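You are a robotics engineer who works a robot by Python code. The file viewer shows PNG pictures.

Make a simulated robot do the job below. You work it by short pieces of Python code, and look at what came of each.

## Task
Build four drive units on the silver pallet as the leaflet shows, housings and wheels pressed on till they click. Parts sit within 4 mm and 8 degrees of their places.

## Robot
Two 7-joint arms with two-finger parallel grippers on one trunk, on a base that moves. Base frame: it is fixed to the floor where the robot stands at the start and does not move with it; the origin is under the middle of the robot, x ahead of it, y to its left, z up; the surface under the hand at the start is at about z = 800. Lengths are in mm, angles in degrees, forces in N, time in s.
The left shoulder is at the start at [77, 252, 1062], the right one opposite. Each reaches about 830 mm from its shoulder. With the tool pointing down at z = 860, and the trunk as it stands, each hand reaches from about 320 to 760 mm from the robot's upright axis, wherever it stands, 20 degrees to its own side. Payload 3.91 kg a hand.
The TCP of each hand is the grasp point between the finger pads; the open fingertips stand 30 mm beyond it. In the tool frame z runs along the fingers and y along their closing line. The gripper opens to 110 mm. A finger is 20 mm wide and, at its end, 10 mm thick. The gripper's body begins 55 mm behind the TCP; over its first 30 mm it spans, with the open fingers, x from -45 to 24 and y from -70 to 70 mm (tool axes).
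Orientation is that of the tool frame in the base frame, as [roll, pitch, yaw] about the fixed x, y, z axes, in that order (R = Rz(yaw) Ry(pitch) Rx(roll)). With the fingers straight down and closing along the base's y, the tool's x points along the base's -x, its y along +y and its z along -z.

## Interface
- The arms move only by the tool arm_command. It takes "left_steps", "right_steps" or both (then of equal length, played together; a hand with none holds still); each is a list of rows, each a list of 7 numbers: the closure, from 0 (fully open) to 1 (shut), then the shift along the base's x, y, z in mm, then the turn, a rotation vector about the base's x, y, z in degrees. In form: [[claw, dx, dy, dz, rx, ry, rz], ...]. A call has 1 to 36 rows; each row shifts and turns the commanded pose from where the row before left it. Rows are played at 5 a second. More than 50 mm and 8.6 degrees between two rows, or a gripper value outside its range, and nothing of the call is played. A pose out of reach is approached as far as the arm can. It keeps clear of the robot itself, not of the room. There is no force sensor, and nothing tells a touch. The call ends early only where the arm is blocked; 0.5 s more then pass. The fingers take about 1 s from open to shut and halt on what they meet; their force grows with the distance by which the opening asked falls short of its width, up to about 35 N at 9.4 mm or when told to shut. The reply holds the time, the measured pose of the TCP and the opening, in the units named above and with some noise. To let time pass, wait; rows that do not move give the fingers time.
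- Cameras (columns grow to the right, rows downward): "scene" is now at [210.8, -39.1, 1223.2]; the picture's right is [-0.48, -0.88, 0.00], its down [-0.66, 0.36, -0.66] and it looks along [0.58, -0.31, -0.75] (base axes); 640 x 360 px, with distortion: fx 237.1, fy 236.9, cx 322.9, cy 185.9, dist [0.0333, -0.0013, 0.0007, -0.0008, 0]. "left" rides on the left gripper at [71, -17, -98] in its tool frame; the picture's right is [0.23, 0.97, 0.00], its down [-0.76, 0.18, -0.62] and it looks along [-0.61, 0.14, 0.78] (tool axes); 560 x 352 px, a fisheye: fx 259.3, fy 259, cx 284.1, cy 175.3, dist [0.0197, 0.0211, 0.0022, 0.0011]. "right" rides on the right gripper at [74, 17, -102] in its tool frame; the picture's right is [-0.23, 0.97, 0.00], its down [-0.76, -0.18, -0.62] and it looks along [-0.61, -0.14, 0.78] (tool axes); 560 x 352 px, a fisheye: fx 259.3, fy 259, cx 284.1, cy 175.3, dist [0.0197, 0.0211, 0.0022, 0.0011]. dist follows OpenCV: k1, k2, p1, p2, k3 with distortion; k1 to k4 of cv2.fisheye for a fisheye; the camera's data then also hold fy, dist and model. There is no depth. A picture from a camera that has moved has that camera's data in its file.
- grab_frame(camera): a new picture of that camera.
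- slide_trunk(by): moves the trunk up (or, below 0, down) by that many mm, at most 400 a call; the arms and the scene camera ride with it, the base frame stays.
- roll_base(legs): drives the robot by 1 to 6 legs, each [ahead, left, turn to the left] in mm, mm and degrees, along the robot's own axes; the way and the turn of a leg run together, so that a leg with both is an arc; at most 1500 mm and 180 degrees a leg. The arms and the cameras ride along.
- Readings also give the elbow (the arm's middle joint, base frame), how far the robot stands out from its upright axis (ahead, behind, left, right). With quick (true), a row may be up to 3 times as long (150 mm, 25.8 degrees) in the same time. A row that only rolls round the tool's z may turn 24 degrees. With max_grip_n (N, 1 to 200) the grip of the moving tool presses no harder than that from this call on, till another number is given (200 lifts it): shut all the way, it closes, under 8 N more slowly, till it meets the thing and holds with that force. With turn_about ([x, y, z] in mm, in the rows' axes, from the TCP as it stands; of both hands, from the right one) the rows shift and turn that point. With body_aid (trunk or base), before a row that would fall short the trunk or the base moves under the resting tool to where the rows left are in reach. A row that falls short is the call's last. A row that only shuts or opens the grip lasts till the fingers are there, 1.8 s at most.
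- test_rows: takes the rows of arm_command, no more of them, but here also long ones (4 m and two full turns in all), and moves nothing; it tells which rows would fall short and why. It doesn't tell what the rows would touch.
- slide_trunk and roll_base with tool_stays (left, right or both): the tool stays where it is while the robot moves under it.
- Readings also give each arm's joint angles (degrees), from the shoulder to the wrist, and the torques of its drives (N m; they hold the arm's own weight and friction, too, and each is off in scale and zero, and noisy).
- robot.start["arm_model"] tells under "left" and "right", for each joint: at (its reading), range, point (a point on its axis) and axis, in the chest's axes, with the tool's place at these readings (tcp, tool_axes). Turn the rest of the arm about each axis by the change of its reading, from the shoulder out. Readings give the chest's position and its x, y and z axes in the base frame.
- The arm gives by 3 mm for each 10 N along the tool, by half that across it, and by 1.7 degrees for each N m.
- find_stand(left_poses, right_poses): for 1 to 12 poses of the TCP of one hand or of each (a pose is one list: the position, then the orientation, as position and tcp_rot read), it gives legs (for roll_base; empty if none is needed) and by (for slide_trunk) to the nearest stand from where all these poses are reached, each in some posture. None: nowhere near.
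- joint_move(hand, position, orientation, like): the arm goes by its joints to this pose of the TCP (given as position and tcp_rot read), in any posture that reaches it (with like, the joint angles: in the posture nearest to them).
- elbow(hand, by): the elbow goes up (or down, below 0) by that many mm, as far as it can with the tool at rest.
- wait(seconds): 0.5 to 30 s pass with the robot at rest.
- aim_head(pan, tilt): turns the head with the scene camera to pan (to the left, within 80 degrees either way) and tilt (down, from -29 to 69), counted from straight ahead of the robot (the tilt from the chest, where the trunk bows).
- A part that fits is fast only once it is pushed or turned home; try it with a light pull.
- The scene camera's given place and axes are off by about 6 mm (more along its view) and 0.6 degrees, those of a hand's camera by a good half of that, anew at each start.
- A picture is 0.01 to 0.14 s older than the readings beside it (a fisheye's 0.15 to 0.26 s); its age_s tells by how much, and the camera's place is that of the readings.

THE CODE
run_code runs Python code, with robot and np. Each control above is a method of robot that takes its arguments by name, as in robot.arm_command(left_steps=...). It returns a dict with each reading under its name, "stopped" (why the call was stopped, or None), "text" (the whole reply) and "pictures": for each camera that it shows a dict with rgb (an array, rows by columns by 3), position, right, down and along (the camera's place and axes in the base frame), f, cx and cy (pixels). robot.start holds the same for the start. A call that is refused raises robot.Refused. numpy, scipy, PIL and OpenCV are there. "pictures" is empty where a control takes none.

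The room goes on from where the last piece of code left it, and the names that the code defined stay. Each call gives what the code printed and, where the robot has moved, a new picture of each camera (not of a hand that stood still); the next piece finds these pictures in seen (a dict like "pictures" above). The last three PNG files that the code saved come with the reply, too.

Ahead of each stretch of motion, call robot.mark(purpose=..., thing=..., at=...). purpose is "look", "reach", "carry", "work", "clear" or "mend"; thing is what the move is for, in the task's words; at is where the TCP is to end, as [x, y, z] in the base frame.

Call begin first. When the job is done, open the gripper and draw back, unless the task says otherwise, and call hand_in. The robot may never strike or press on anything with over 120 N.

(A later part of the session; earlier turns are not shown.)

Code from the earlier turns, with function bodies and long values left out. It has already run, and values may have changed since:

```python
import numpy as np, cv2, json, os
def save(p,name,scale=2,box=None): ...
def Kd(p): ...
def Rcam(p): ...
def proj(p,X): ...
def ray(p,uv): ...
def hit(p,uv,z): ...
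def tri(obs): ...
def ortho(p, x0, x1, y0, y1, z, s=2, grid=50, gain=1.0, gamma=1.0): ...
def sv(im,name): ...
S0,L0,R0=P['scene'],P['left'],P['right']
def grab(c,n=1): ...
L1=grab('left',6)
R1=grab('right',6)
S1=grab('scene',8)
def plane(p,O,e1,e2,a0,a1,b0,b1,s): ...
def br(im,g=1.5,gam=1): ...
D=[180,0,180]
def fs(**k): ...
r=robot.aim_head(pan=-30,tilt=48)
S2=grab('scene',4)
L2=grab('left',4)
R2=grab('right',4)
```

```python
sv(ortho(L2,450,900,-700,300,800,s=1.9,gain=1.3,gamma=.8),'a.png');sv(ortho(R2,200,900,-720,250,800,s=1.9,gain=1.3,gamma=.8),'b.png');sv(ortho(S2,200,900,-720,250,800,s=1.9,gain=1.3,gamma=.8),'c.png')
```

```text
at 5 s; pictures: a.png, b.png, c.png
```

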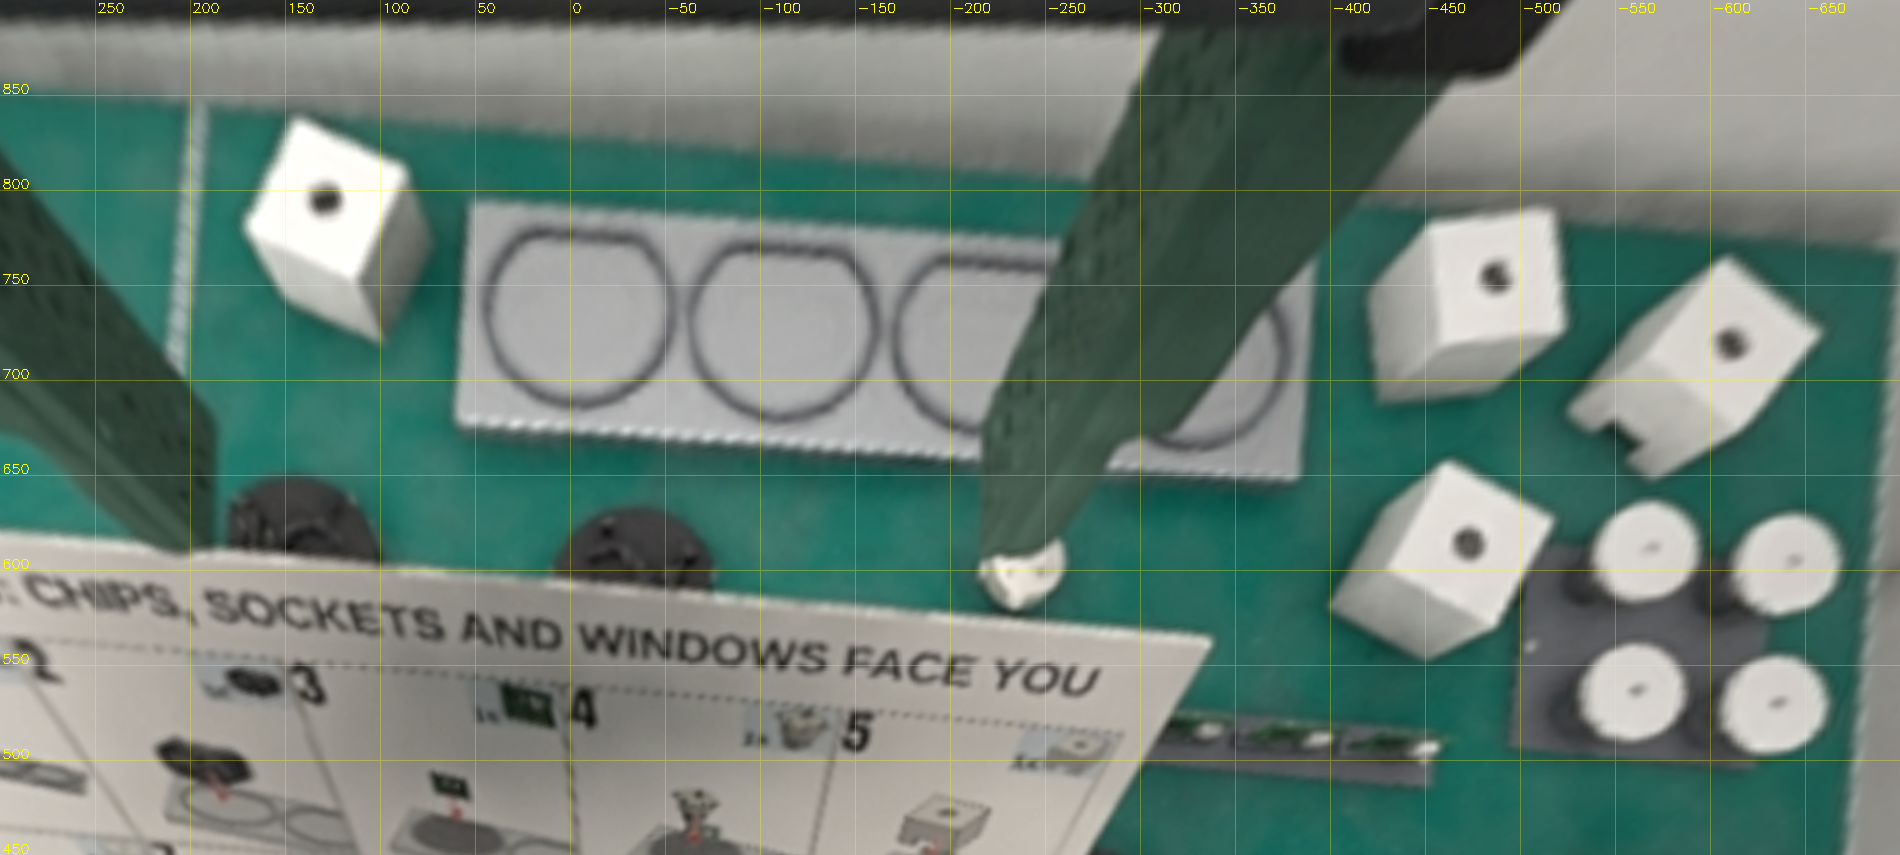

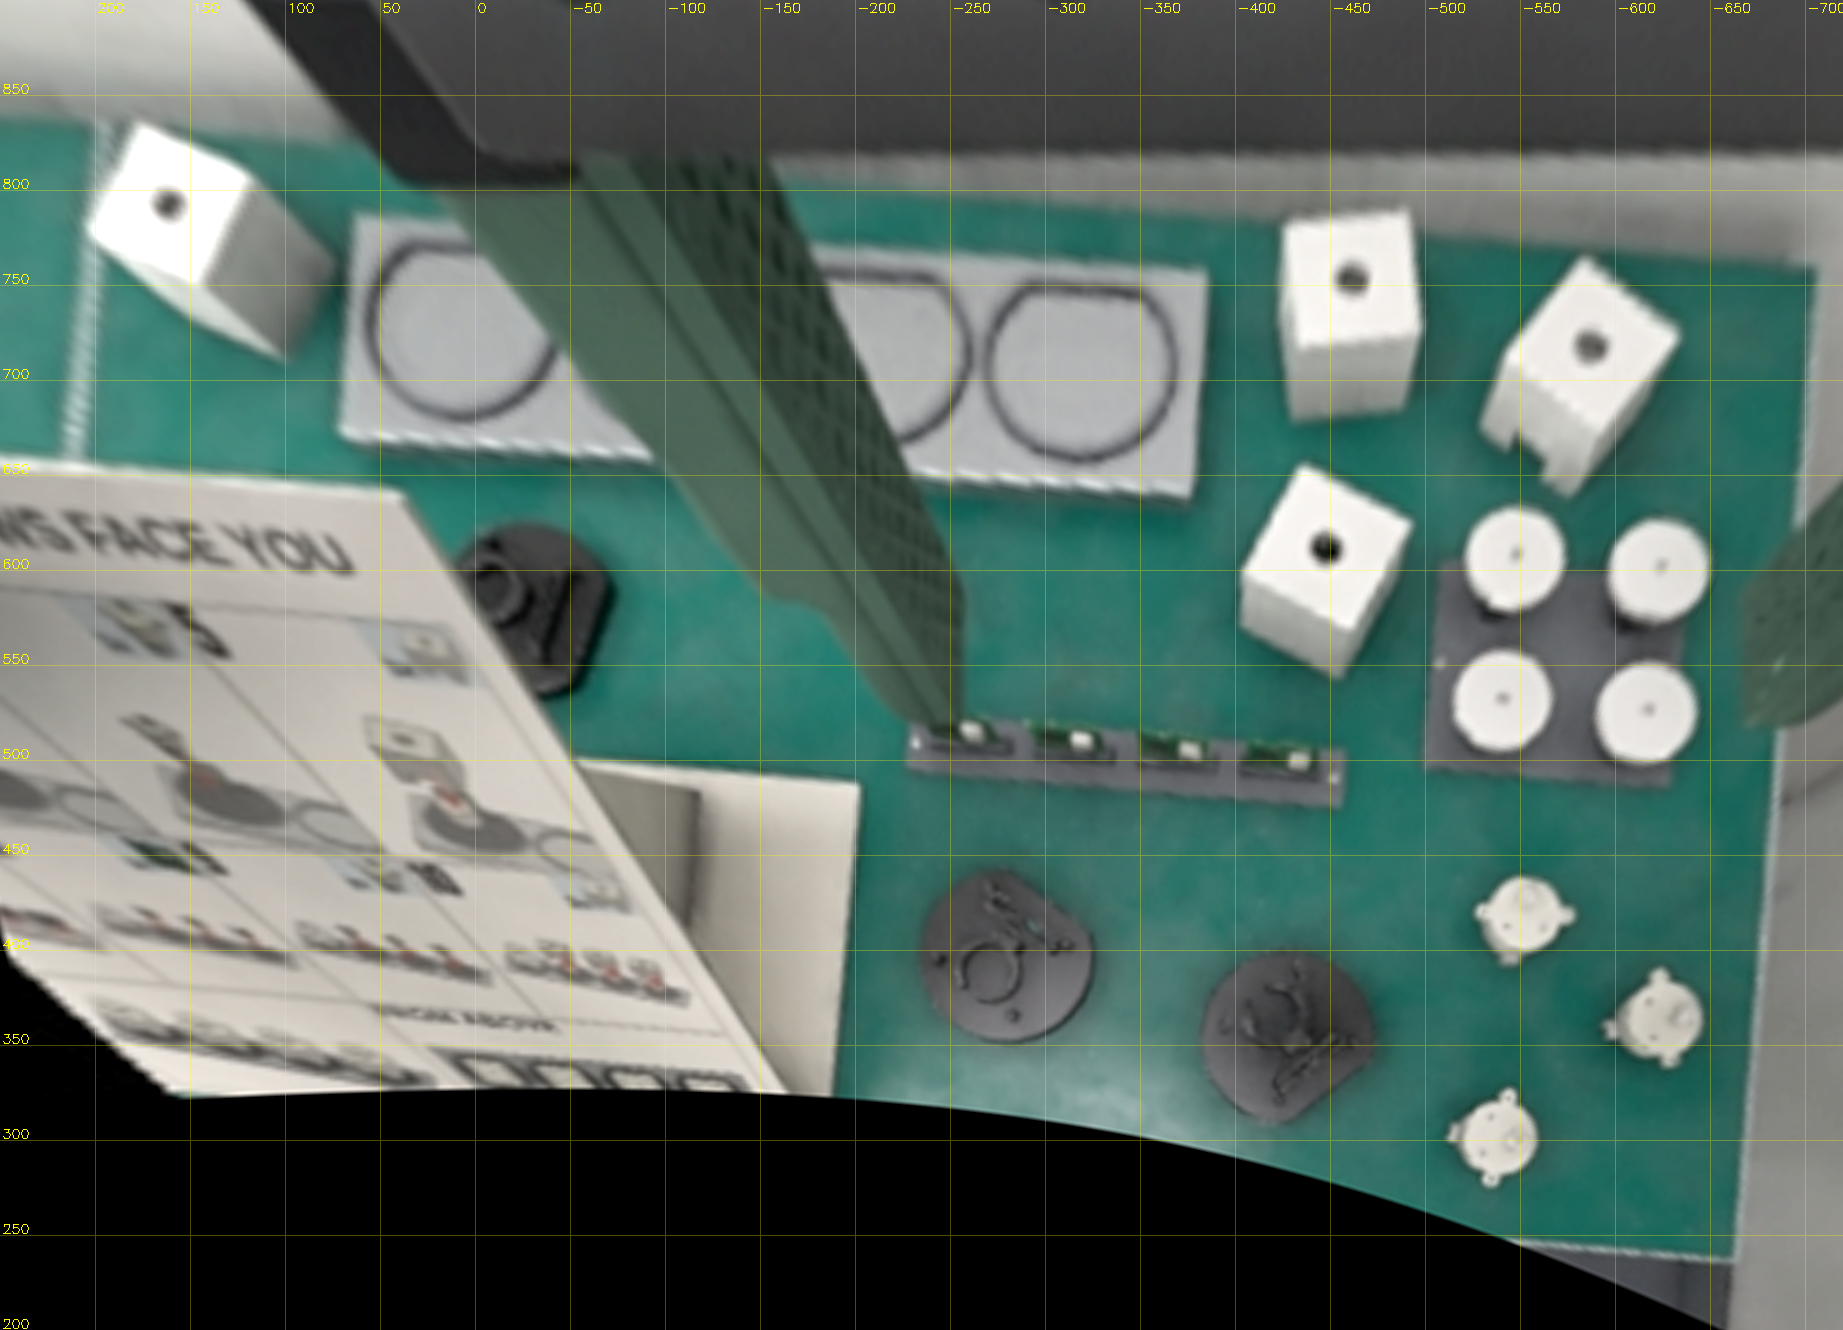

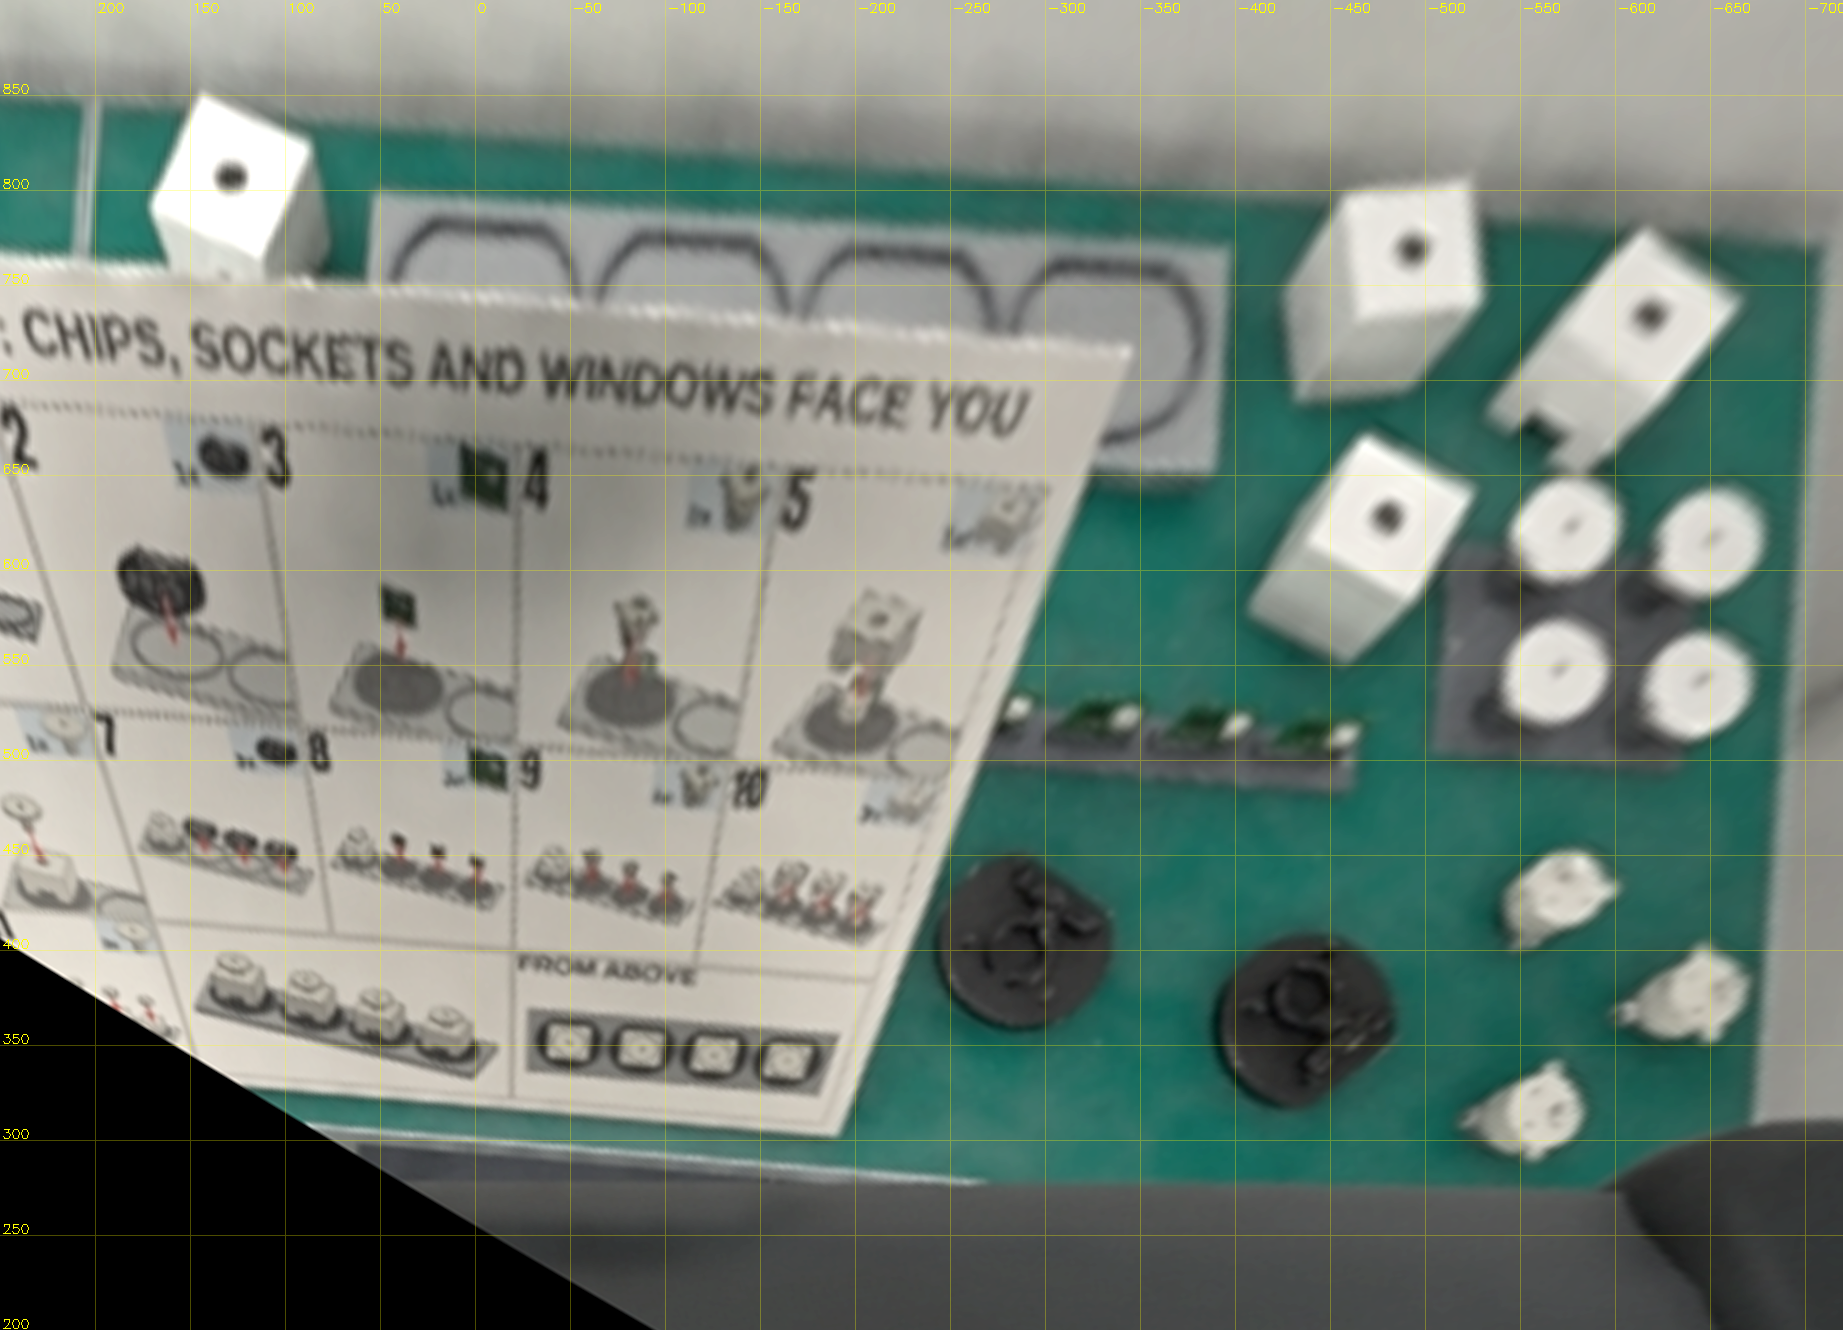

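```python
AM=robot.start['arm_model']
def rv(a,t):
    K=np.array([[0,-a[2],a[1]],[a[2],0,-a[0]],[-a[1],a[0],0]]);return np.eye(3)+np.sin(t)*K+(1-np.cos(t))*K@K
class Arm:
    def __init__(s,h):
        m=AM[h];s.at=np.radians(m['at']);s.rng=np.radians(m['range']);s.pt=np.array(m['point']);ax=np.array(m['axis']);s.ax=ax/np.linalg.norm(ax,axis=1,keepdims=True)
        s.tcp=np.array(m['tcp']);R=np.array(m['tool_axes']).T;u,_,vt=np.linalg.svd(R);s.R=u@vt
    def fk(s,q):
        R=np.eye(3);t=np.zeros(3);pts=[];axs=[]
        for i in range(7):
            pts.append(R@s.pt[i]+t);axs.append(R@s.ax[i])
            Ri=rv(s.ax[i],q[i]-s.at[i]); t=t+R@(s.pt[i]-Ri@s.pt[i]); R=R@Ri
        return R@s.tcp+t,R@s.R,np.array(pts),np.array(axs)
AR={h:Arm(h) for h in('left','right')}
def chest(x,y,hd,by):
    cx=np.interp(by,[-120,0,120,189],[85,59.9+2.2,31.6+2.2,15]);cz=1072+by*122.2/120;bow=np.radians(32.26-by*(32.26-21.38)/120)
    Rz=rv([0,0,1],np.radians(hd));return np.array([x,y,0])+Rz@np.array([cx,-3.6,cz]),Rz@rv([0,1,0],bow)
def toolR(yaw): # yaw 0: camera toward -x
    return rv([0,0,1],np.radians(yaw))@np.diag([-1,1,-1.])
C=chest(-2.1,4.2,0.1,120)
p,R,pts,axs=AR['right'].fk(np.radians(r['right_joint angles']));print(C[0]+C[1]@p,r['right_position'],(C[0]+pts@C[1].T).round(),r['right_elbow'])
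p,R,pts,axs=AR['left'].fk(np.radians(r['left_joint angles']));print(C[0]+C[1]@p,r['left_position'],(C[0]+pts@C[1].T).round(),r['left_elbow'])
p,R,pts,axs=AR['right'].fk(np.zeros(7));print(p.round(),R.round(2),pts.round(),axs.round(2))
p,R,pts,axs=AR['left'].fk(np.zeros(7));print(p.round(),R.round(2),pts.round(),axs.round(2))
print('TL',tri([(S1,(645/3,253/3)),(L0,(1520/3,735/3)),(L2,(1382/3,531/3)),(S2,(70/3,749/3))]))
print('TR',tri([(S1,(1768/3,424/3)),(L0,(200/3,420/3)),(S0,(1032/3,298/3)),(L2,(419/3,242/3)),(R2,(1451/3,394/3)),(S2,(957/3,477/3))]))
```

```text
[ 366.71732589 -408.57757473 1177.68658894] [365.2, -409.3, 1178.0] [[  51. -181. 1187.]
 [  51. -251. 1187.]
 [  53. -339. 1235.]
 [  88. -539. 1352.]
 [ 186. -513. 1368.]
 [ 367. -409. 1368.]
 [ 367. -409. 1313.]] [85.0, -541.0, 1354.4]
[ 429.63928928  -48.67303781 1199.21673483] [428.3, -49.4, 1197.7] [[  50.  183. 1187.]
 [  50.  253. 1187.]
 [ 147.  254. 1209.]
 [ 372.  230. 1271.]
 [ 411.  144. 1313.]
 [ 430.  -49. 1389.]
 [ 430.  -49. 1334.]] [371.6, 228.9, 1271.0]
[  20. -252. -830.] [[-1. -0. -0.]
 [-0.  1.  0.]
 [ 0.  0. -1.]] [[  20. -182.    0.]
 [  20. -252.    0.]
 [  20. -252. -100.]
 [  50. -252. -333.]
 [  20. -252. -431.]
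 [  20. -252. -640.]
 [  20. -252. -695.]] [[ 0. -1.  0.]
 [-1.  0.  0.]
 [-0. -0. -1.]
 [-0. -1.  0.]
 [ 0. -0. -1.]
 [-0. -1. -0.]
 [-0.  0. -1.]]
[  20.  252. -830.] [[-1.  0.  0.]
 [ 0.  1. -0.]
 [-0. -0. -1.]] [[  20.  182.    0.]
 [  20.  252.    0.]
 [  20.  252. -100.]
 [  50.  252. -333.]
 [  20.  252. -431.]
 [  20.  252. -640.]
 [  20.  252. -695.]] [[ 0. -1.  0.]
 [ 1.  0.  0.]
 [-0.  0.  1.]
 [-0. -1.  0.]
 [-0.  0.  1.]
 [-0. -1.  0.]
 [-0.  0.  1.]]
TL (array([ 494.08978102,  221.75077882, 1057.0885893 ]), [4.434280732347644, 2.1578144668146275, 3.16511301965353, 0.78512818619092])
TR (array([ 451.38122892, -197.0322791 , 1064.19844067]), [3.109892486869192, 5.6723466131666695, 3.4168060703051686, 4.443477141066114, 3.1203090352862617, 4.68392207984998])
at 5 s; pictures: none, as the robot has not moved
```

```python
def Ry(t): c,s=np.cos(t),np.sin(t);return np.array([[c,0,s],[0,1,0],[-s,0,c]])
def Rz(t): c,s=np.cos(t),np.sin(t);return np.array([[c,-s,0],[s,c,0],[0,0,1]])
def Rx(t): c,s=np.cos(t),np.sin(t);return np.array([[1,0,0],[0,c,-s],[0,s,c]])
T0=np.diag([-1,1,-1.])
Lu=np.hypot(30,333);Lf=np.hypot(30,307);off4=np.arctan2(30,333)+np.arctan2(30,307)
def wrap(a): return (a+np.pi)%(2*np.pi)-np.pi
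def ik(h,C,p,R,psis=np.radians(np.arange(0,360,6))):
    sg=-1 if h=='right' else 1
    S=np.array([20,252*sg,0.]);pc=C[1].T@(np.array(p,float)-C[0]);Rc=C[1].T@R
    W=pc-190*Rc[:,2];v=W-S;d=np.linalg.norm(v)
    c=(d*d-Lu**2-Lf**2)/(2*Lu*Lf)
    if abs(c)>1: return []
    q4=np.arccos(c)+off4
    E0=np.array([30,0,-333.]);W0=E0+Ry(-q4)@np.array([-30,0,-307.])
    a0=W0/d;b0=E0-a0*(a0@E0);b0/=np.linalg.norm(b0);F0=np.stack([a0,b0,np.cross(a0,b0)],1)
    a=v/d;upc=C[1].T@np.array([0,0,1.]);u=upc-a*(a@upc);u/=np.linalg.norm(u);w=np.cross(a,u)*(-sg)
    rng=AR[h].rng;out=[]
    for ps in psis:
        b=u*np.cos(ps)+w*np.sin(ps)   # psi 0: elbow up, 90: outward
        R3=np.stack([a,b,np.cross(a,b)],1)@F0.T
        # R3=Ry(-q1)Rx(sg q2)Rz(sg q3)
        be=np.arcsin(np.clip(-R3[1,2],-1,1))
        for k in(0,1):
            if k==0: B=be;A=np.arctan2(R3[0,2],R3[2,2]);G=np.arctan2(R3[1,0],R3[1,1])
            else: B=wrap(np.pi-be);A=np.arctan2(-R3[0,2],-R3[2,2]);G=np.arctan2(-R3[1,0],-R3[1,1])
            q=np.array([-A,sg*B,sg*G,q4])
            if np.any(q<rng[:4,0]) or np.any(q>rng[:4,1]): continue
            Rw=(R3@Ry(-q4)).T@Rc@T0.T  # Rz(sg q5)Ry(-q6)Rz(sg q7)
            t=np.arccos(np.clip(Rw[2,2],-1,1))
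            for m in(1,-1):
                A5=np.arctan2(m*Rw[1,2],m*Rw[0,2]);A7=np.arctan2(m*Rw[2,1],-m*Rw[2,0])
                qq=np.r_[q,sg*A5,-m*t,sg*A7]
                if np.any(qq<rng[:,0]) or np.any(qq>rng[:,1]): continue
                out.append((ps,qq,C[0]+C[1]@S,C[0]+C[1]@(S+R3@E0),C[0]+C[1]@W))
    return out
LF_O=np.array([337.,229,800]);LF_e1=np.array([-np.sin(np.radians(4.9)),-np.cos(np.radians(4.9)),0]);LF_h=np.array([-LF_e1[1],LF_e1[0],0]);LF_e2=LF_h*np.cos(np.radians(60))+np.array([0,0,np.sin(np.radians(60))]);LF_W=426;LF_H=304
print(LF_O+LF_e2*LF_H,LF_O+LF_e2*LF_H+LF_e1*LF_W)
def dleaf(X):
    X=np.atleast_2d(X)-LF_O;a=np.clip(X@LF_e1,0,LF_W);b=np.clip(X@LF_e2,0,LF_H)
    return np.linalg.norm(X-a[:,None]*LF_e1-b[:,None]*LF_e2,axis=1)
tt=np.linspace(0,1,12)[:,None]
def armclear(S,E,W): return min(dleaf(S+(E-S)*tt).min()-60,dleaf(E+(W-E)*tt).min()-50)
so=ik('right',C,r['right_position'],toolR(0.1))
for s in so: print(round(np.degrees(s[0])),np.degrees(s[1]).round(),s[3].round())
print(r['right_joint angles'],r['right_elbow'])
```

```text
[ 488.44448502  216.01662768 1063.27172275] [ 452.05687576 -208.42646849 1063.27172275]
42 [ 23. 144.  -5. 115. 141. -69.  12.] [  72. -451. 1454.]
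42 [  23.  144.   -5.  115.  -39.   69. -168.] [  72. -451. 1454.]
48 [ 24. 139.  -1. 115. 136. -73.  16.] [  71. -472. 1437.]
48 [  24.  139.   -1.  115.  -44.   73. -164.] [  71. -472. 1437.]
54 [ 24. 134.   2. 115. 132. -77.  20.] [  72. -491. 1419.]
54 [  24.  134.    2.  115.  -48.   77. -160.] [  72. -491. 1419.]
60 [ 23. 129.   6. 115. 129. -81.  23.] [  75. -508. 1399.]
60 [  23.  129.    6.  115.  -51.   81. -157.] [  75. -508. 1399.]
66 [ 22. 124.  11. 115. 125. -85.  26.] [  79. -524. 1378.]
66 [  22.  124.   11.  115.  -55.   85. -154.] [  79. -524. 1378.]
72 [ 20. 119.  16. 115. 122. -89.  29.] [  85. -537. 1357.]
72 [  20.  119.   16.  115.  -58.   89. -151.] [  85. -537. 1357.]
78 [ 16. 115.  22. 115. 119. -94.  32.] [  92. -549. 1334.]
78 [  16.  115.   22.  115.  -61.   94. -148.] [  92. -549. 1334.]
84 [ 11. 110.  31. 115. 117. -98.  34.] [ 101. -558. 1311.]
84 [  11.  110.   31.  115.  -63.   98. -146.] [ 101. -558. 1311.]
90 [   1.  107.   44.  115.  114. -103.   37.] [ 111. -565. 1287.]
90 [   1.  107.   44.  115.  -66.  103. -143.] [ 111. -565. 1287.]
96 [ 166.   76. -118.  115.  112. -108.   39.] [ 123. -569. 1264.]
96 [ 166.   76. -118.  115.  -68.  108. -141.] [ 123. -569. 1264.]
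96 [ -14.  104.   62.  115.  112. -108.   39.] [ 123. -569. 1264.]
96 [ -14.  104.   62.  115.  -68.  108. -141.] [ 123. -569. 1264.]
102 [ 145.   78.  -94.  115.  109. -113.   41.] [ 135. -570. 1240.]
102 [ 145.   78.  -94.  115.  -71.  113. -139.] [ 135. -570. 1240.]
102 [ -35.  102.   86.  115.  109. -113.   41.] [ 135. -570. 1240.]
102 [ -35.  102.   86.  115.  -71.  113. -139.] [ 135. -570. 1240.]
[18.7, 118.5, 17.4, 114.6, 121.7, -90.0, 29.6] [85.0, -541.0, 1354.4]
at 5 s; pictures: none, as the robot has not moved
```

```python
TY=-4.5
poses={'r1':(730,2,840,TY),'r1p':(755,0,855,TY),'r2':(722,-107,840,TY),'r3':(713,-213,840,TY),'r4':(705,-318,840,TY),
'B1':(398,-278,835,-42),'B2':(355,-428,835,-140),'B3':(580,-27,835,-110),'B4':(600,140,835,-60),
'M1':(415,-548,840,-15),'M2':(362,-618,840,-80),'M3':(300,-535,840,-98),'M4':(595,-232,840,0),
'H1':(588,-443,850,-30),'H2':(715,-455,850,5),'H3':(680,-570,850,-40),'H4':(760,118,850,-25),'P1':(505,-258,850,TY),'P4':(493,-422,850,TY),'W1':(520,-530,850,TY),'W4':(585,-610,850,TY)}
ps_=np.radians(np.arange(-30,150,10))
def evalpose(h,C,P_,branch=-1,cl=25,jm=8):
    so=ik(h,C,P_[:3],toolR(P_[3]),ps_);ok=[]
    for ps,q,S,E,W in so:
        if branch and np.sign(q[5])!=branch: continue
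        m=np.degrees(np.minimum(q-AR[h].rng[:,0],AR[h].rng[:,1]-q)).min()
        if m>jm and armclear(S,E,W)>cl: ok.append(round(np.degrees(ps)))
    return sorted(set(ok))
res=[]
import itertools,time
t0=time.time()
for x,y,hd,by in itertools.product([110,150,190],[-50,-100,-150,-200],[15,25,35,45],[60,120,180]):
    C=chest(x,y,hd,by);n=[len(evalpose('right',C,P_,branch=0)) for P_ in poses.values()]
    res.append((sum(min(k,5) for k in n),min(n),x,y,hd,by,n))
    if time.time()-t0>100: print('cut');break
res.sort(reverse=True)
print(list(poses))
for a in res[:25]: print(a)
```

```text
['r1', 'r1p', 'r2', 'r3', 'r4', 'B1', 'B2', 'B3', 'B4', 'M1', 'M2', 'M3', 'M4', 'H1', 'H2', 'H3', 'H4', 'P1', 'P4', 'W1', 'W4']
(100, 0, 110, -50, 35, 180, [7, 7, 8, 12, 14, 0, 8, 8, 6, 14, 8, 6, 12, 17, 15, 14, 8, 13, 17, 18, 18])
(95, 0, 150, -50, 25, 180, [7, 8, 10, 9, 12, 0, 0, 9, 6, 16, 13, 9, 11, 14, 15, 15, 10, 9, 14, 17, 18])
(90, 0, 190, -50, 15, 180, [8, 8, 10, 9, 9, 0, 0, 10, 5, 18, 15, 9, 9, 13, 13, 14, 0, 7, 14, 16, 17])
(90, 0, 150, -100, 25, 180, [8, 9, 10, 9, 10, 0, 0, 10, 6, 16, 13, 6, 9, 13, 14, 15, 0, 7, 13, 16, 18])
(90, 0, 110, -50, 25, 180, [6, 7, 10, 9, 11, 0, 0, 8, 5, 17, 14, 12, 11, 14, 13, 13, 0, 9, 14, 18, 18])
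(89, 0, 190, -50, 25, 180, [8, 9, 9, 9, 12, 0, 0, 9, 7, 14, 9, 4, 11, 13, 15, 17, 9, 0, 14, 17, 18])
(89, 0, 150, -50, 15, 180, [6, 7, 10, 10, 9, 0, 0, 9, 4, 18, 16, 13, 9, 13, 10, 12, 0, 7, 13, 15, 17])
(89, 0, 110, -100, 25, 180, [7, 7, 10, 10, 9, 0, 0, 9, 4, 17, 14, 10, 9, 13, 12, 14, 0, 8, 14, 16, 18])
(88, 0, 110, -100, 35, 180, [8, 8, 10, 10, 13, 0, 0, 9, 6, 14, 9, 3, 11, 15, 16, 16, 0, 11, 14, 17, 18])
(87, 0, 110, -50, 35, 120, [4, 5, 10, 12, 13, 0, 0, 5, 4, 11, 8, 5, 11, 15, 17, 15, 4, 0, 15, 15, 17])
(86, 0, 150, -50, 35, 180, [8, 8, 9, 12, 14, 0, 0, 8, 7, 11, 6, 1, 12, 16, 18, 16, 8, 0, 16, 15, 18])
(86, 0, 110, -50, 45, 180, [6, 6, 10, 14, 16, 0, 1, 7, 6, 7, 6, 0, 14, 15, 18, 16, 8, 0, 14, 14, 17])
(85, 0, 190, -50, 45, 180, [8, 8, 11, 14, 15, 0, 0, 8, 7, 6, 6, 0, 13, 14, 18, 16, 10, 0, 8, 8, 11])
(85, 0, 190, -50, 35, 180, [8, 8, 9, 13, 14, 0, 0, 8, 8, 8, 6, 0, 13, 16, 18, 17, 9, 0, 13, 14, 17])
(85, 0, 150, -50, 45, 180, [7, 7, 11, 14, 15, 0, 0, 7, 6, 6, 6, 0, 13, 14, 18, 16, 9, 0, 12, 13, 15])
(85, 0, 150, -100, 45, 180, [8, 8, 11, 14, 15, 0, 0, 9, 7, 6, 6, 0, 14, 15, 18, 17, 9, 0, 12, 13, 15])
(85, 0, 150, -100, 35, 180, [9, 9, 9, 11, 14, 0, 0, 9, 7, 11, 7, 0, 11, 15, 17, 17, 10, 0, 13, 16, 18])
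(85, 0, 150, -100, 15, 180, [7, 8, 10, 10, 9, 0, 0, 9, 0, 16, 16, 11, 9, 11, 10, 13, 0, 8, 11, 14, 16])
(85, 0, 110, -50, 15, 180, [5, 0, 9, 10, 10, 0, 15, 6, 0, 17, 17, 16, 9, 14, 10, 10, 0, 9, 13, 16, 17])
(85, 0, 110, -50, 15, 120, [4, 3, 10, 9, 10, 0, 0, 9, 3, 16, 15, 13, 8, 11, 13, 14, 0, 9, 12, 15, 16])
(85, 0, 110, -100, 45, 180, [8, 8, 10, 14, 15, 0, 0, 9, 6, 8, 6, 0, 13, 16, 18, 16, 8, 0, 14, 14, 17])
(85, 0, 110, -150, 35, 180, [8, 9, 10, 9, 12, 0, 0, 10, 5, 14, 9, 0, 10, 13, 15, 17, 0, 8, 12, 17, 18])
(84, 0, 150, -50, 15, 120, [6, 6, 10, 8, 10, 0, 0, 9, 4, 16, 13, 11, 8, 12, 12, 14, 0, 0, 12, 16, 17])
(84, 0, 110, -50, 45, 120, [6, 6, 9, 12, 15, 0, 0, 6, 4, 7, 5, 0, 12, 13, 17, 16, 5, 0, 11, 11, 15])
(84, 0, 110, -50, 25, 120, [5, 5, 8, 10, 12, 0, 0, 8, 4, 14, 11, 9, 10, 14, 13, 15, 0, 0, 16, 16, 17])
at 5 s; pictures: none, as the robot has not moved
```

```python
def detail(h,C,P_,branch=-1,psis=(0,15,30,45,60,75,90,105)):
    so=ik(h,C,P_[:3],toolR(P_[3]),np.radians(psis));o=[]
    for ps,q,S,E,W in so:
        if branch and np.sign(q[5])!=branch: continue
        m=np.degrees(np.minimum(q-AR[h].rng[:,0],AR[h].rng[:,1]-q))
        o.append('%d:c%d,m%d(j%d)q7=%d'%(round(np.degrees(ps)),armclear(S,E,W),m.min(),m.argmin()+1,np.degrees(q[6])))
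    return ' '.join(o)
for st in [(130,-60,30,180),(130,-60,30,140)]:
    C=chest(*st);print(st,'shoulder',(C[0]+C[1]@[20,-252,0]).round())
    for k,P_ in poses.items(): print(k,detail('right',C,P_,psis=(15,30,45,60,75,90)))
```

```text
(130, -60, 30, 180) shoulder [ 290. -263. 1250.]
r1 45:c121,m6(j3)q7=71 60:c107,m22(j3)q7=75 75:c90,m38(j3)q7=75 90:c69,m43(j6)q7=74
r1p 45:c122,m7(j3)q7=65 60:c109,m23(j3)q7=69 75:c92,m39(j3)q7=70 90:c73,m42(j6)q7=69
r2 45:c141,m2(j3)q7=74 60:c132,m20(j3)q7=75 75:c119,m40(j3)q7=74 90:c104,m42(j6)q7=72
r3 30:c163,m9(j1)q7=65 45:c160,m3(j1)q7=69 60:c156,m18(j3)q7=69 75:c148,m48(j3)q7=67 90:c138,m42(j6)q7=63
r4 15:c173,m13(j2)q7=39 30:c175,m16(j1)q7=53 45:c176,m10(j1)q7=57 60:c174,m18(j3)q7=56 75:c170,m47(j4)q7=54 90:c162,m42(j6)q7=50
B1 
B2 15:c182,m2(j3)q7=-132 75:c182,m4(j1)q7=163 90:c182,m6(j4)q7=151
B3 45:c68,m1(j3)q7=-138 60:c68,m15(j3)q7=-142 75:c68,m25(j7)q7=-146 90:c68,m20(j7)q7=-151
B4 45:c65,m7(j3)q7=149 60:c68,m18(j7)q7=153 75:c70,m18(j7)q7=153 90:c50,m20(j7)q7=151
M1 15:c193,m22(j3)q7=65 30:c193,m14(j3)q7=47 45:c193,m12(j3)q7=37 60:c193,m5(j2)q7=29 75:c193,m1(j1)q7=22 90:c193,m12(j1)q7=15
M2 15:c193,m8(j3)q7=79 30:c193,m8(j3)q7=79 45:c193,m4(j2)q7=76 75:c193,m1(j1)q7=68 90:c193,m11(j1)q7=62
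M3 30:c193,m0(j3)q7=122 75:c193,m0(j1)q7=89 90:c193,m11(j1)q7=81
M4 15:c97,m1(j2)q7=125 30:c98,m14(j2)q7=105 45:c98,m9(j1)q7=95 60:c97,m9(j3)q7=87 75:c95,m25(j4)q7=80 90:c93,m25(j4)q7=73
H1 15:c191,m3(j3)q7=86 15:c191,m31(j2)q7=86 30:c193,m31(j4)q7=81 45:c193,m31(j4)q7=77 60:c193,m21(j3)q7=72 75:c193,m11(j1)q7=67 75:c193,m5(j3)q7=67 90:c191,m26(j1)q7=61 90:c191,m1(j3)q7=61
H2 15:c183,m18(j5)q7=-3 30:c185,m28(j1)q7=11 45:c186,m29(j1)q7=18 60:c185,m49(j3)q7=20 75:c183,m52(j6)q7=20 90:c177,m41(j6)q7=17
H3 15:c189,m13(j5)q7=21 30:c190,m36(j5)q7=35 45:c191,m51(j2)q7=42 60:c190,m4(j1)q7=45 60:c190,m7(j3)q7=45 75:c189,m27(j1)q7=46 90:c185,m40(j1)q7=44
H4 45:c59,m9(j3)q7=72 60:c55,m18(j4)q7=73 75:c51,m18(j4)q7=74 90:c46,m18(j4)q7=75
P1 15:c26,m7(j2)q7=155 30:c26,m8(j4)q7=132 45:c26,m8(j4)q7=116 60:c26,m4(j3)q7=103 75:c26,m8(j4)q7=92 90:c26,m8(j4)q7=82
P4 15:c168,m15(j4)q7=105 30:c168,m15(j4)q7=81 45:c168,m15(j4)q7=67 60:c168,m11(j3)q7=56 75:c168,m5(j1)q7=47 75:c168,m5(j3)q7=47 90:c168,m15(j4)q7=39 90:c168,m3(j3)q7=39
W1 15:c193,m32(j4)q7=39 30:c193,m32(j4)q7=36 45:c193,m26(j3)q7=32 60:c193,m18(j3)q7=28 75:c193,m3(j1)q7=23 75:c193,m14(j3)q7=23 90:c193,m16(j1)q7=17 90:c193,m8(j2)q7=17
W4 15:c193,m21(j5)q7=-16 30:c193,m41(j2)q7=0 45:c193,m27(j3)q7=5 60:c193,m18(j3)q7=7 75:c193,m8(j1)q7=6 75:c193,m15(j3)q7=6 90:c193,m22(j1)q7=3 90:c193,m15(j3)q7=3
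(130, -60, 30, 140) shoulder [ 299. -258. 1208.]
r1 45:c98,m5(j3)q7=75 60:c85,m21(j3)q7=78 75:c70,m38(j3)q7=79 90:c51,m39(j6)q7=78
r1p 45:c99,m6(j3)q7=69 60:c87,m21(j3)q7=73 75:c72,m38(j3)q7=74 90:c54,m38(j6)q7=73
r2 45:c116,m6(j2)q7=76 60:c109,m16(j3)q7=78 60:c109,m0(j1)q7=78 75:c98,m38(j3)q7=77 90:c85,m39(j6)q7=75
r3 30:c134,m10(j2)q7=65 45:c133,m17(j1)q7=70 60:c130,m10(j3)q7=70 60:c130,m5(j1)q7=70 75:c124,m42(j4)q7=69 90:c116,m38(j6)q7=66
r4 15:c143,m12(j2)q7=38 30:c145,m23(j2)q7=52 45:c146,m31(j1)q7=57 60:c145,m19(j1)q7=57 75:c142,m41(j4)q7=55 90:c137,m38(j6)q7=52
B1 
B2 15:c156,m0(j4)q7=-137 30:c156,m0(j4)q7=-158 75:c156,m0(j4)q7=160 90:c156,m0(j4)q7=149
B3 45:c68,m0(j3)q7=-137 60:c68,m14(j3)q7=-140 60:c68,m1(j2)q7=-140 75:c68,m27(j7)q7=-144 90:c64,m23(j7)q7=-148
B4 45:c68,m8(j3)q7=153 60:c71,m15(j7)q7=156 75:c56,m14(j7)q7=157 90:c31,m15(j7)q7=156
M1 15:c156,m21(j4)q7=52 30:c156,m16(j2)q7=39 45:c156,m8(j2)q7=32 60:c156,m1(j2)q7=26 75:c156,m0(j1)q7=20 90:c156,m11(j1)q7=14
M2 15:c156,m15(j3)q7=66 30:c156,m7(j2)q7=72 45:c156,m0(j2)q7=72 75:c156,m0(j1)q7=66 90:c156,m11(j1)q7=61
M3 15:c156,m5(j3)q7=135 90:c156,m11(j1)q7=80
M4 15:c97,m1(j2)q7=120 30:c97,m14(j2)q7=103 45:c97,m18(j4)q7=94 60:c97,m15(j1)q7=87 75:c96,m18(j4)q7=81 90:c94,m18(j4)q7=74
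H1 15:c156,m26(j4)q7=76 30:c156,m26(j4)q7=76 45:c156,m26(j4)q7=74 60:c156,m26(j4)q7=71 75:c156,m3(j1)q7=66 75:c156,m20(j3)q7=66 90:c156,m21(j1)q7=62 90:c156,m12(j3)q7=62
H2 15:c150,m18(j5)q7=-3 30:c153,m34(j2)q7=11 45:c153,m44(j2)q7=18 60:c153,m52(j2)q7=21 75:c152,m28(j1)q7=21 75:c152,m0(j3)q7=21 90:c148,m38(j6)q7=19
H3 15:c154,m12(j5)q7=21 30:c156,m35(j5)q7=35 45:c156,m45(j2)q7=42 60:c156,m35(j3)q7=46 75:c156,m13(j1)q7=46 75:c156,m17(j3)q7=46 90:c154,m32(j1)q7=45 90:c154,m10(j3)q7=45
H4 45:c69,m9(j3)q7=82 60:c60,m24(j3)q7=85 75:c48,m33(j2)q7=86 90:c34,m34(j2)q7=87
P1 15:c26,m1(j4)q7=152 30:c26,m1(j4)q7=130 45:c26,m1(j4)q7=114 60:c26,m1(j4)q7=102 75:c26,m1(j4)q7=92 90:c26,m1(j4)q7=83
P4 15:c156,m9(j4)q7=98 30:c156,m9(j4)q7=76 45:c156,m9(j4)q7=63 60:c156,m9(j4)q7=54 75:c156,m1(j1)q7=46 75:c156,m9(j4)q7=46 90:c156,m9(j4)q7=38 90:c156,m8(j2)q7=38
W1 15:c156,m27(j4)q7=27 30:c156,m27(j4)q7=30 45:c156,m25(j2)q7=28 60:c156,m19(j2)q7=25 75:c156,m0(j1)q7=22 75:c156,m13(j2)q7=22 90:c156,m14(j1)q7=17 90:c156,m6(j2)q7=17
W4 15:c156,m19(j5)q7=-18 30:c156,m34(j2)q7=-2 45:c156,m32(j2)q7=4 60:c156,m28(j2)q7=6 75:c156,m3(j1)q7=6 75:c156,m23(j2)q7=6 90:c156,m18(j1)q7=4 90:c156,m17(j2)q7=4
at 5 s; pictures: none, as the robot has not moved
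```

```python
for uv in [(820,968),(875,990),(400,825),(350,810)]: print(hit(S1,np.array(uv)/3,0).round())
print(hit(S0,(1258/3,886/3),0))
print('poster',tri([(L0,(1466/3,899/3)),(L2,(1422/3,812/3))]))
for xw in (860,880,900,920):
    d=ray(S1,(640/3,152/3));print(xw,(S1['position']+d*(xw-S1['position'][0])/d[0]).round())
print('back corner',tri([(R2,(640/3,645/3)),(L2,(127/3,412/3)),(S2,(1165/3,367/3)),(S0,(1243/3,282/3))]))
save(br(L2['rgb'],1.2,.8),'a.png',6,(400,220,560,352));save(br(L1['rgb'],1.2,.8),'b.png',6,(400,220,560,352));save(br(R2['rgb'],1.2,1),'c.png',6,(150,120,350,240))
```

```text
[388. 280.   0.]
[378. 191.   0.]
[ 452. 1037.    0.]
[ 459. 1135.    0.]
[ 311.21418331 -624.99022723    0.        ]
poster (array([911.26849135, 762.49026905, 935.48356814]), [1.9347289726228694, 1.9347289726227168])
860 [860. 464. 948.]
880 [880. 478. 940.]
900 [900. 492. 931.]
920 [920. 506. 923.]
back corner (array([ 769.88261539, -709.83643834,  794.35563221]), [4.605094682134635, 6.8281751988380055, 3.281551048280347, 4.7140473583083615])
at 5 s; pictures: a.png, b.png, c.png
```

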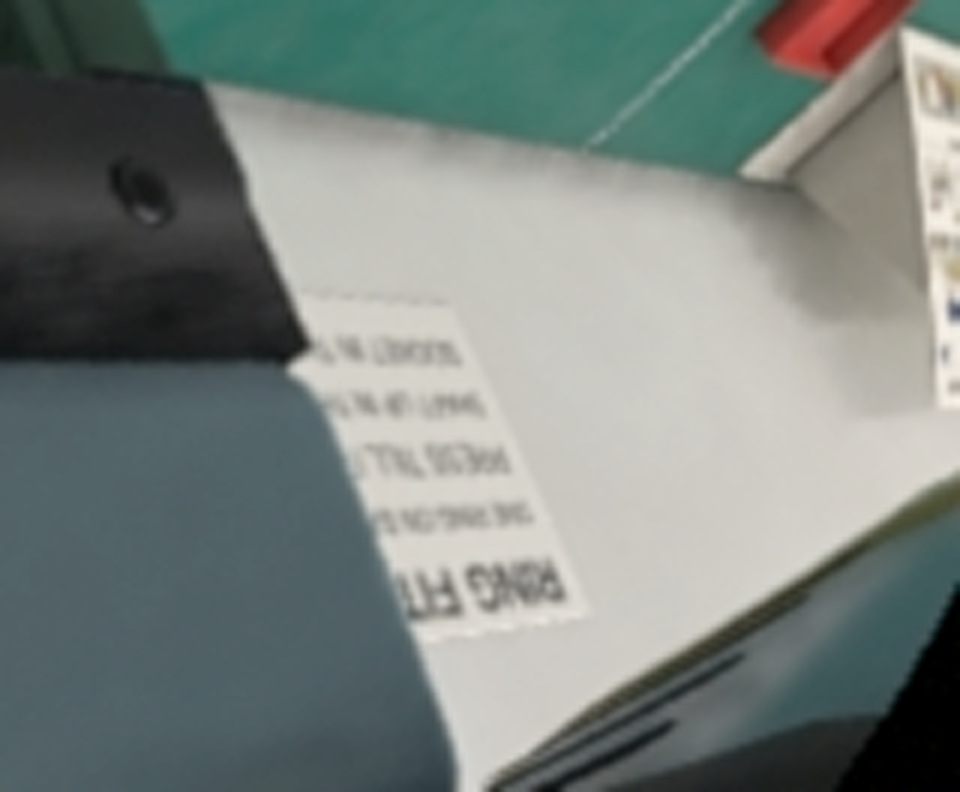

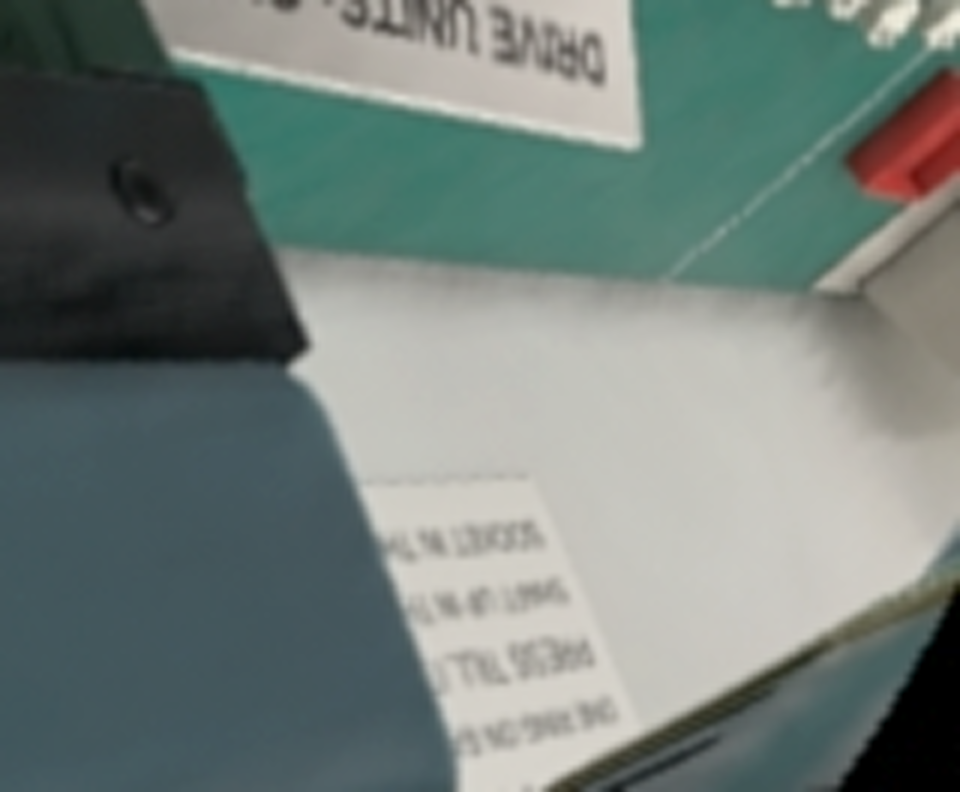

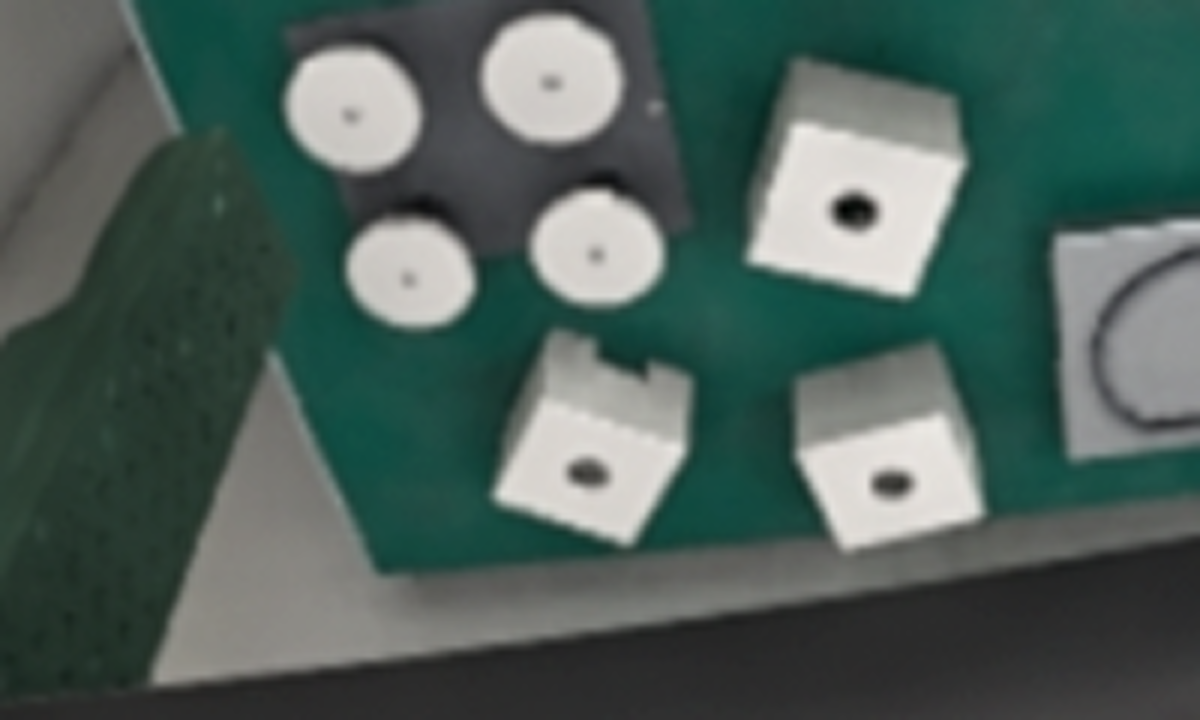

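```python
robot.mark(purpose="reach",thing="first base plate (stand for the pallet)",at=[655,-235,1233])
r=robot.slide_trunk(by=55)
print(r['stopped'],r['chest position'],r['chest axes'],r['right_position'],r['left_position'])
# one arc: chord (132,-64) in the start axes, turning 30 degrees
def arc_leg(dx,dy,turn):
    th=np.radians(turn)
    if abs(th)<1e-6: return [dx,dy,0]
    v=Rz(-th/2)[:2,:2]@np.array([dx,dy])*(th/2)/np.sin(th/2)
    return [float(v[0]),float(v[1]),turn]
print(arc_leg(132,-64,30))
r=robot.roll_base(legs=[arc_leg(132,-64,30)])
print(r['text'])
```

```text
None [-3.7, -0.8, 1251.3] [[0.9829, 0.0001, -0.1843], [-0.0001, 1.0, 0.0002], [0.1843, -0.0002, 0.9829]] [366.1, -410.2, 1231.7] [430.7, -51.4, 1251.3]
[112.21525657955908, -97.08863065552634, 30]
time_s: 8.5
left_position: [529.9, 106.2, 1254.0]
left_tcp_rot: [179.7, 0.0, -150.0]
left_grip_width: 109.9
left_joint angles: [114.3, -0.1, -73.0, 73.3, -81.0, 110.0, -102.9]
left_joint torques: [18.47, 1.46, 9.69, 0.17, -0.04, 0.22, 0.01]
left_elbow: [311.1, 294.1, 1334.4]
right_position: [653.4, -237.6, 1232.3]
right_tcp_rot: [-179.8, 0.1, -149.9]
right_grip_width: 110.3
right_joint angles: [-0.4, 122.9, 20.3, 108.9, 122.5, -85.8, 26.8]
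right_joint torques: [9.67, 11.95, 6.26, -5.23, 0.06, -0.16, -0.05]
right_elbow: [463.7, -482.0, 1430.8]
trunk travel left (down, up): [-500.0, 14.0]
robot x, y, heading: [133.2, -66.4, 30.0]
stands out: [475.0, 280.0, 313.0, 606.0]
chest position: [128.5, -65.6, 1251.2]
chest axes: [[0.8516, 0.4911, -0.1834], [-0.4995, 0.8663, 0.0003], [0.159, 0.0914, 0.983]]
head pan, tilt: [-30.1, 48.0]
at 8 s; pictures: scene, right, left
```

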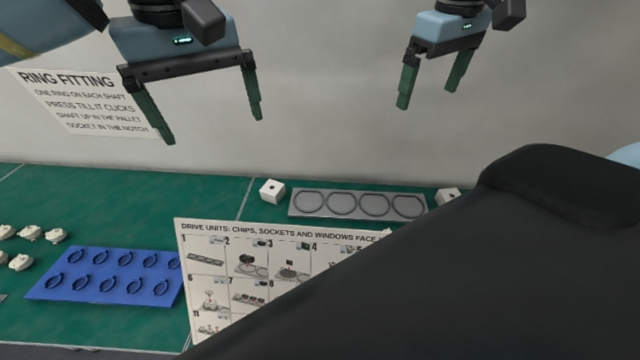

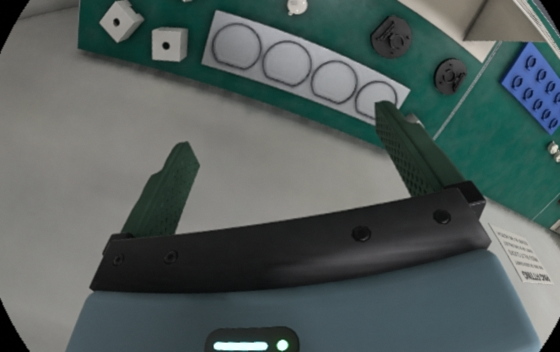

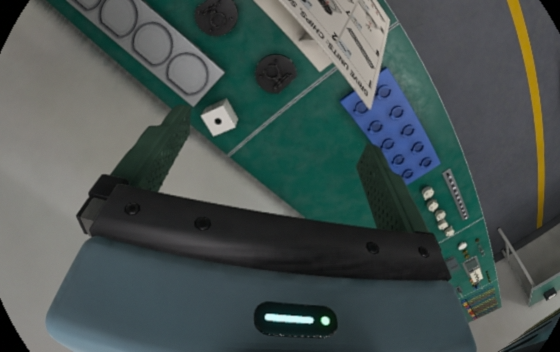

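```python
S3=grab('scene',4);L3=grab('left',6);R3=grab('right',6)
sv(ortho(L3,480,880,-400,250,808,s=2.8,gain=1.6,gamma=.6),'a.png');sv(ortho(R3,480,880,-660,220,808,s=2.1,gain=1.5,gamma=.6),'b.png');save(br(S3['rgb'],1.2,.8),'c.png',3)
for i in range(4):
    rr=robot.grab_frame(camera='right');print([ (k,rr[k]) for k in rr if k in('right_position','right_tcp_rot','time_s','robot x, y, heading')], rr['pictures']['right']['position'])
print(rr.keys())
```

```text
[] [ 579.3 -257.2 1334.1]
[] [ 579.3 -257.2 1334.1]
[] [ 579.3 -257.2 1334.1]
[] [ 579.3 -257.2 1334.1]
dict_keys(['stopped', 'text', 'taken', 'pictures'])
at 8 s; pictures: a.png, b.png, c.png
```

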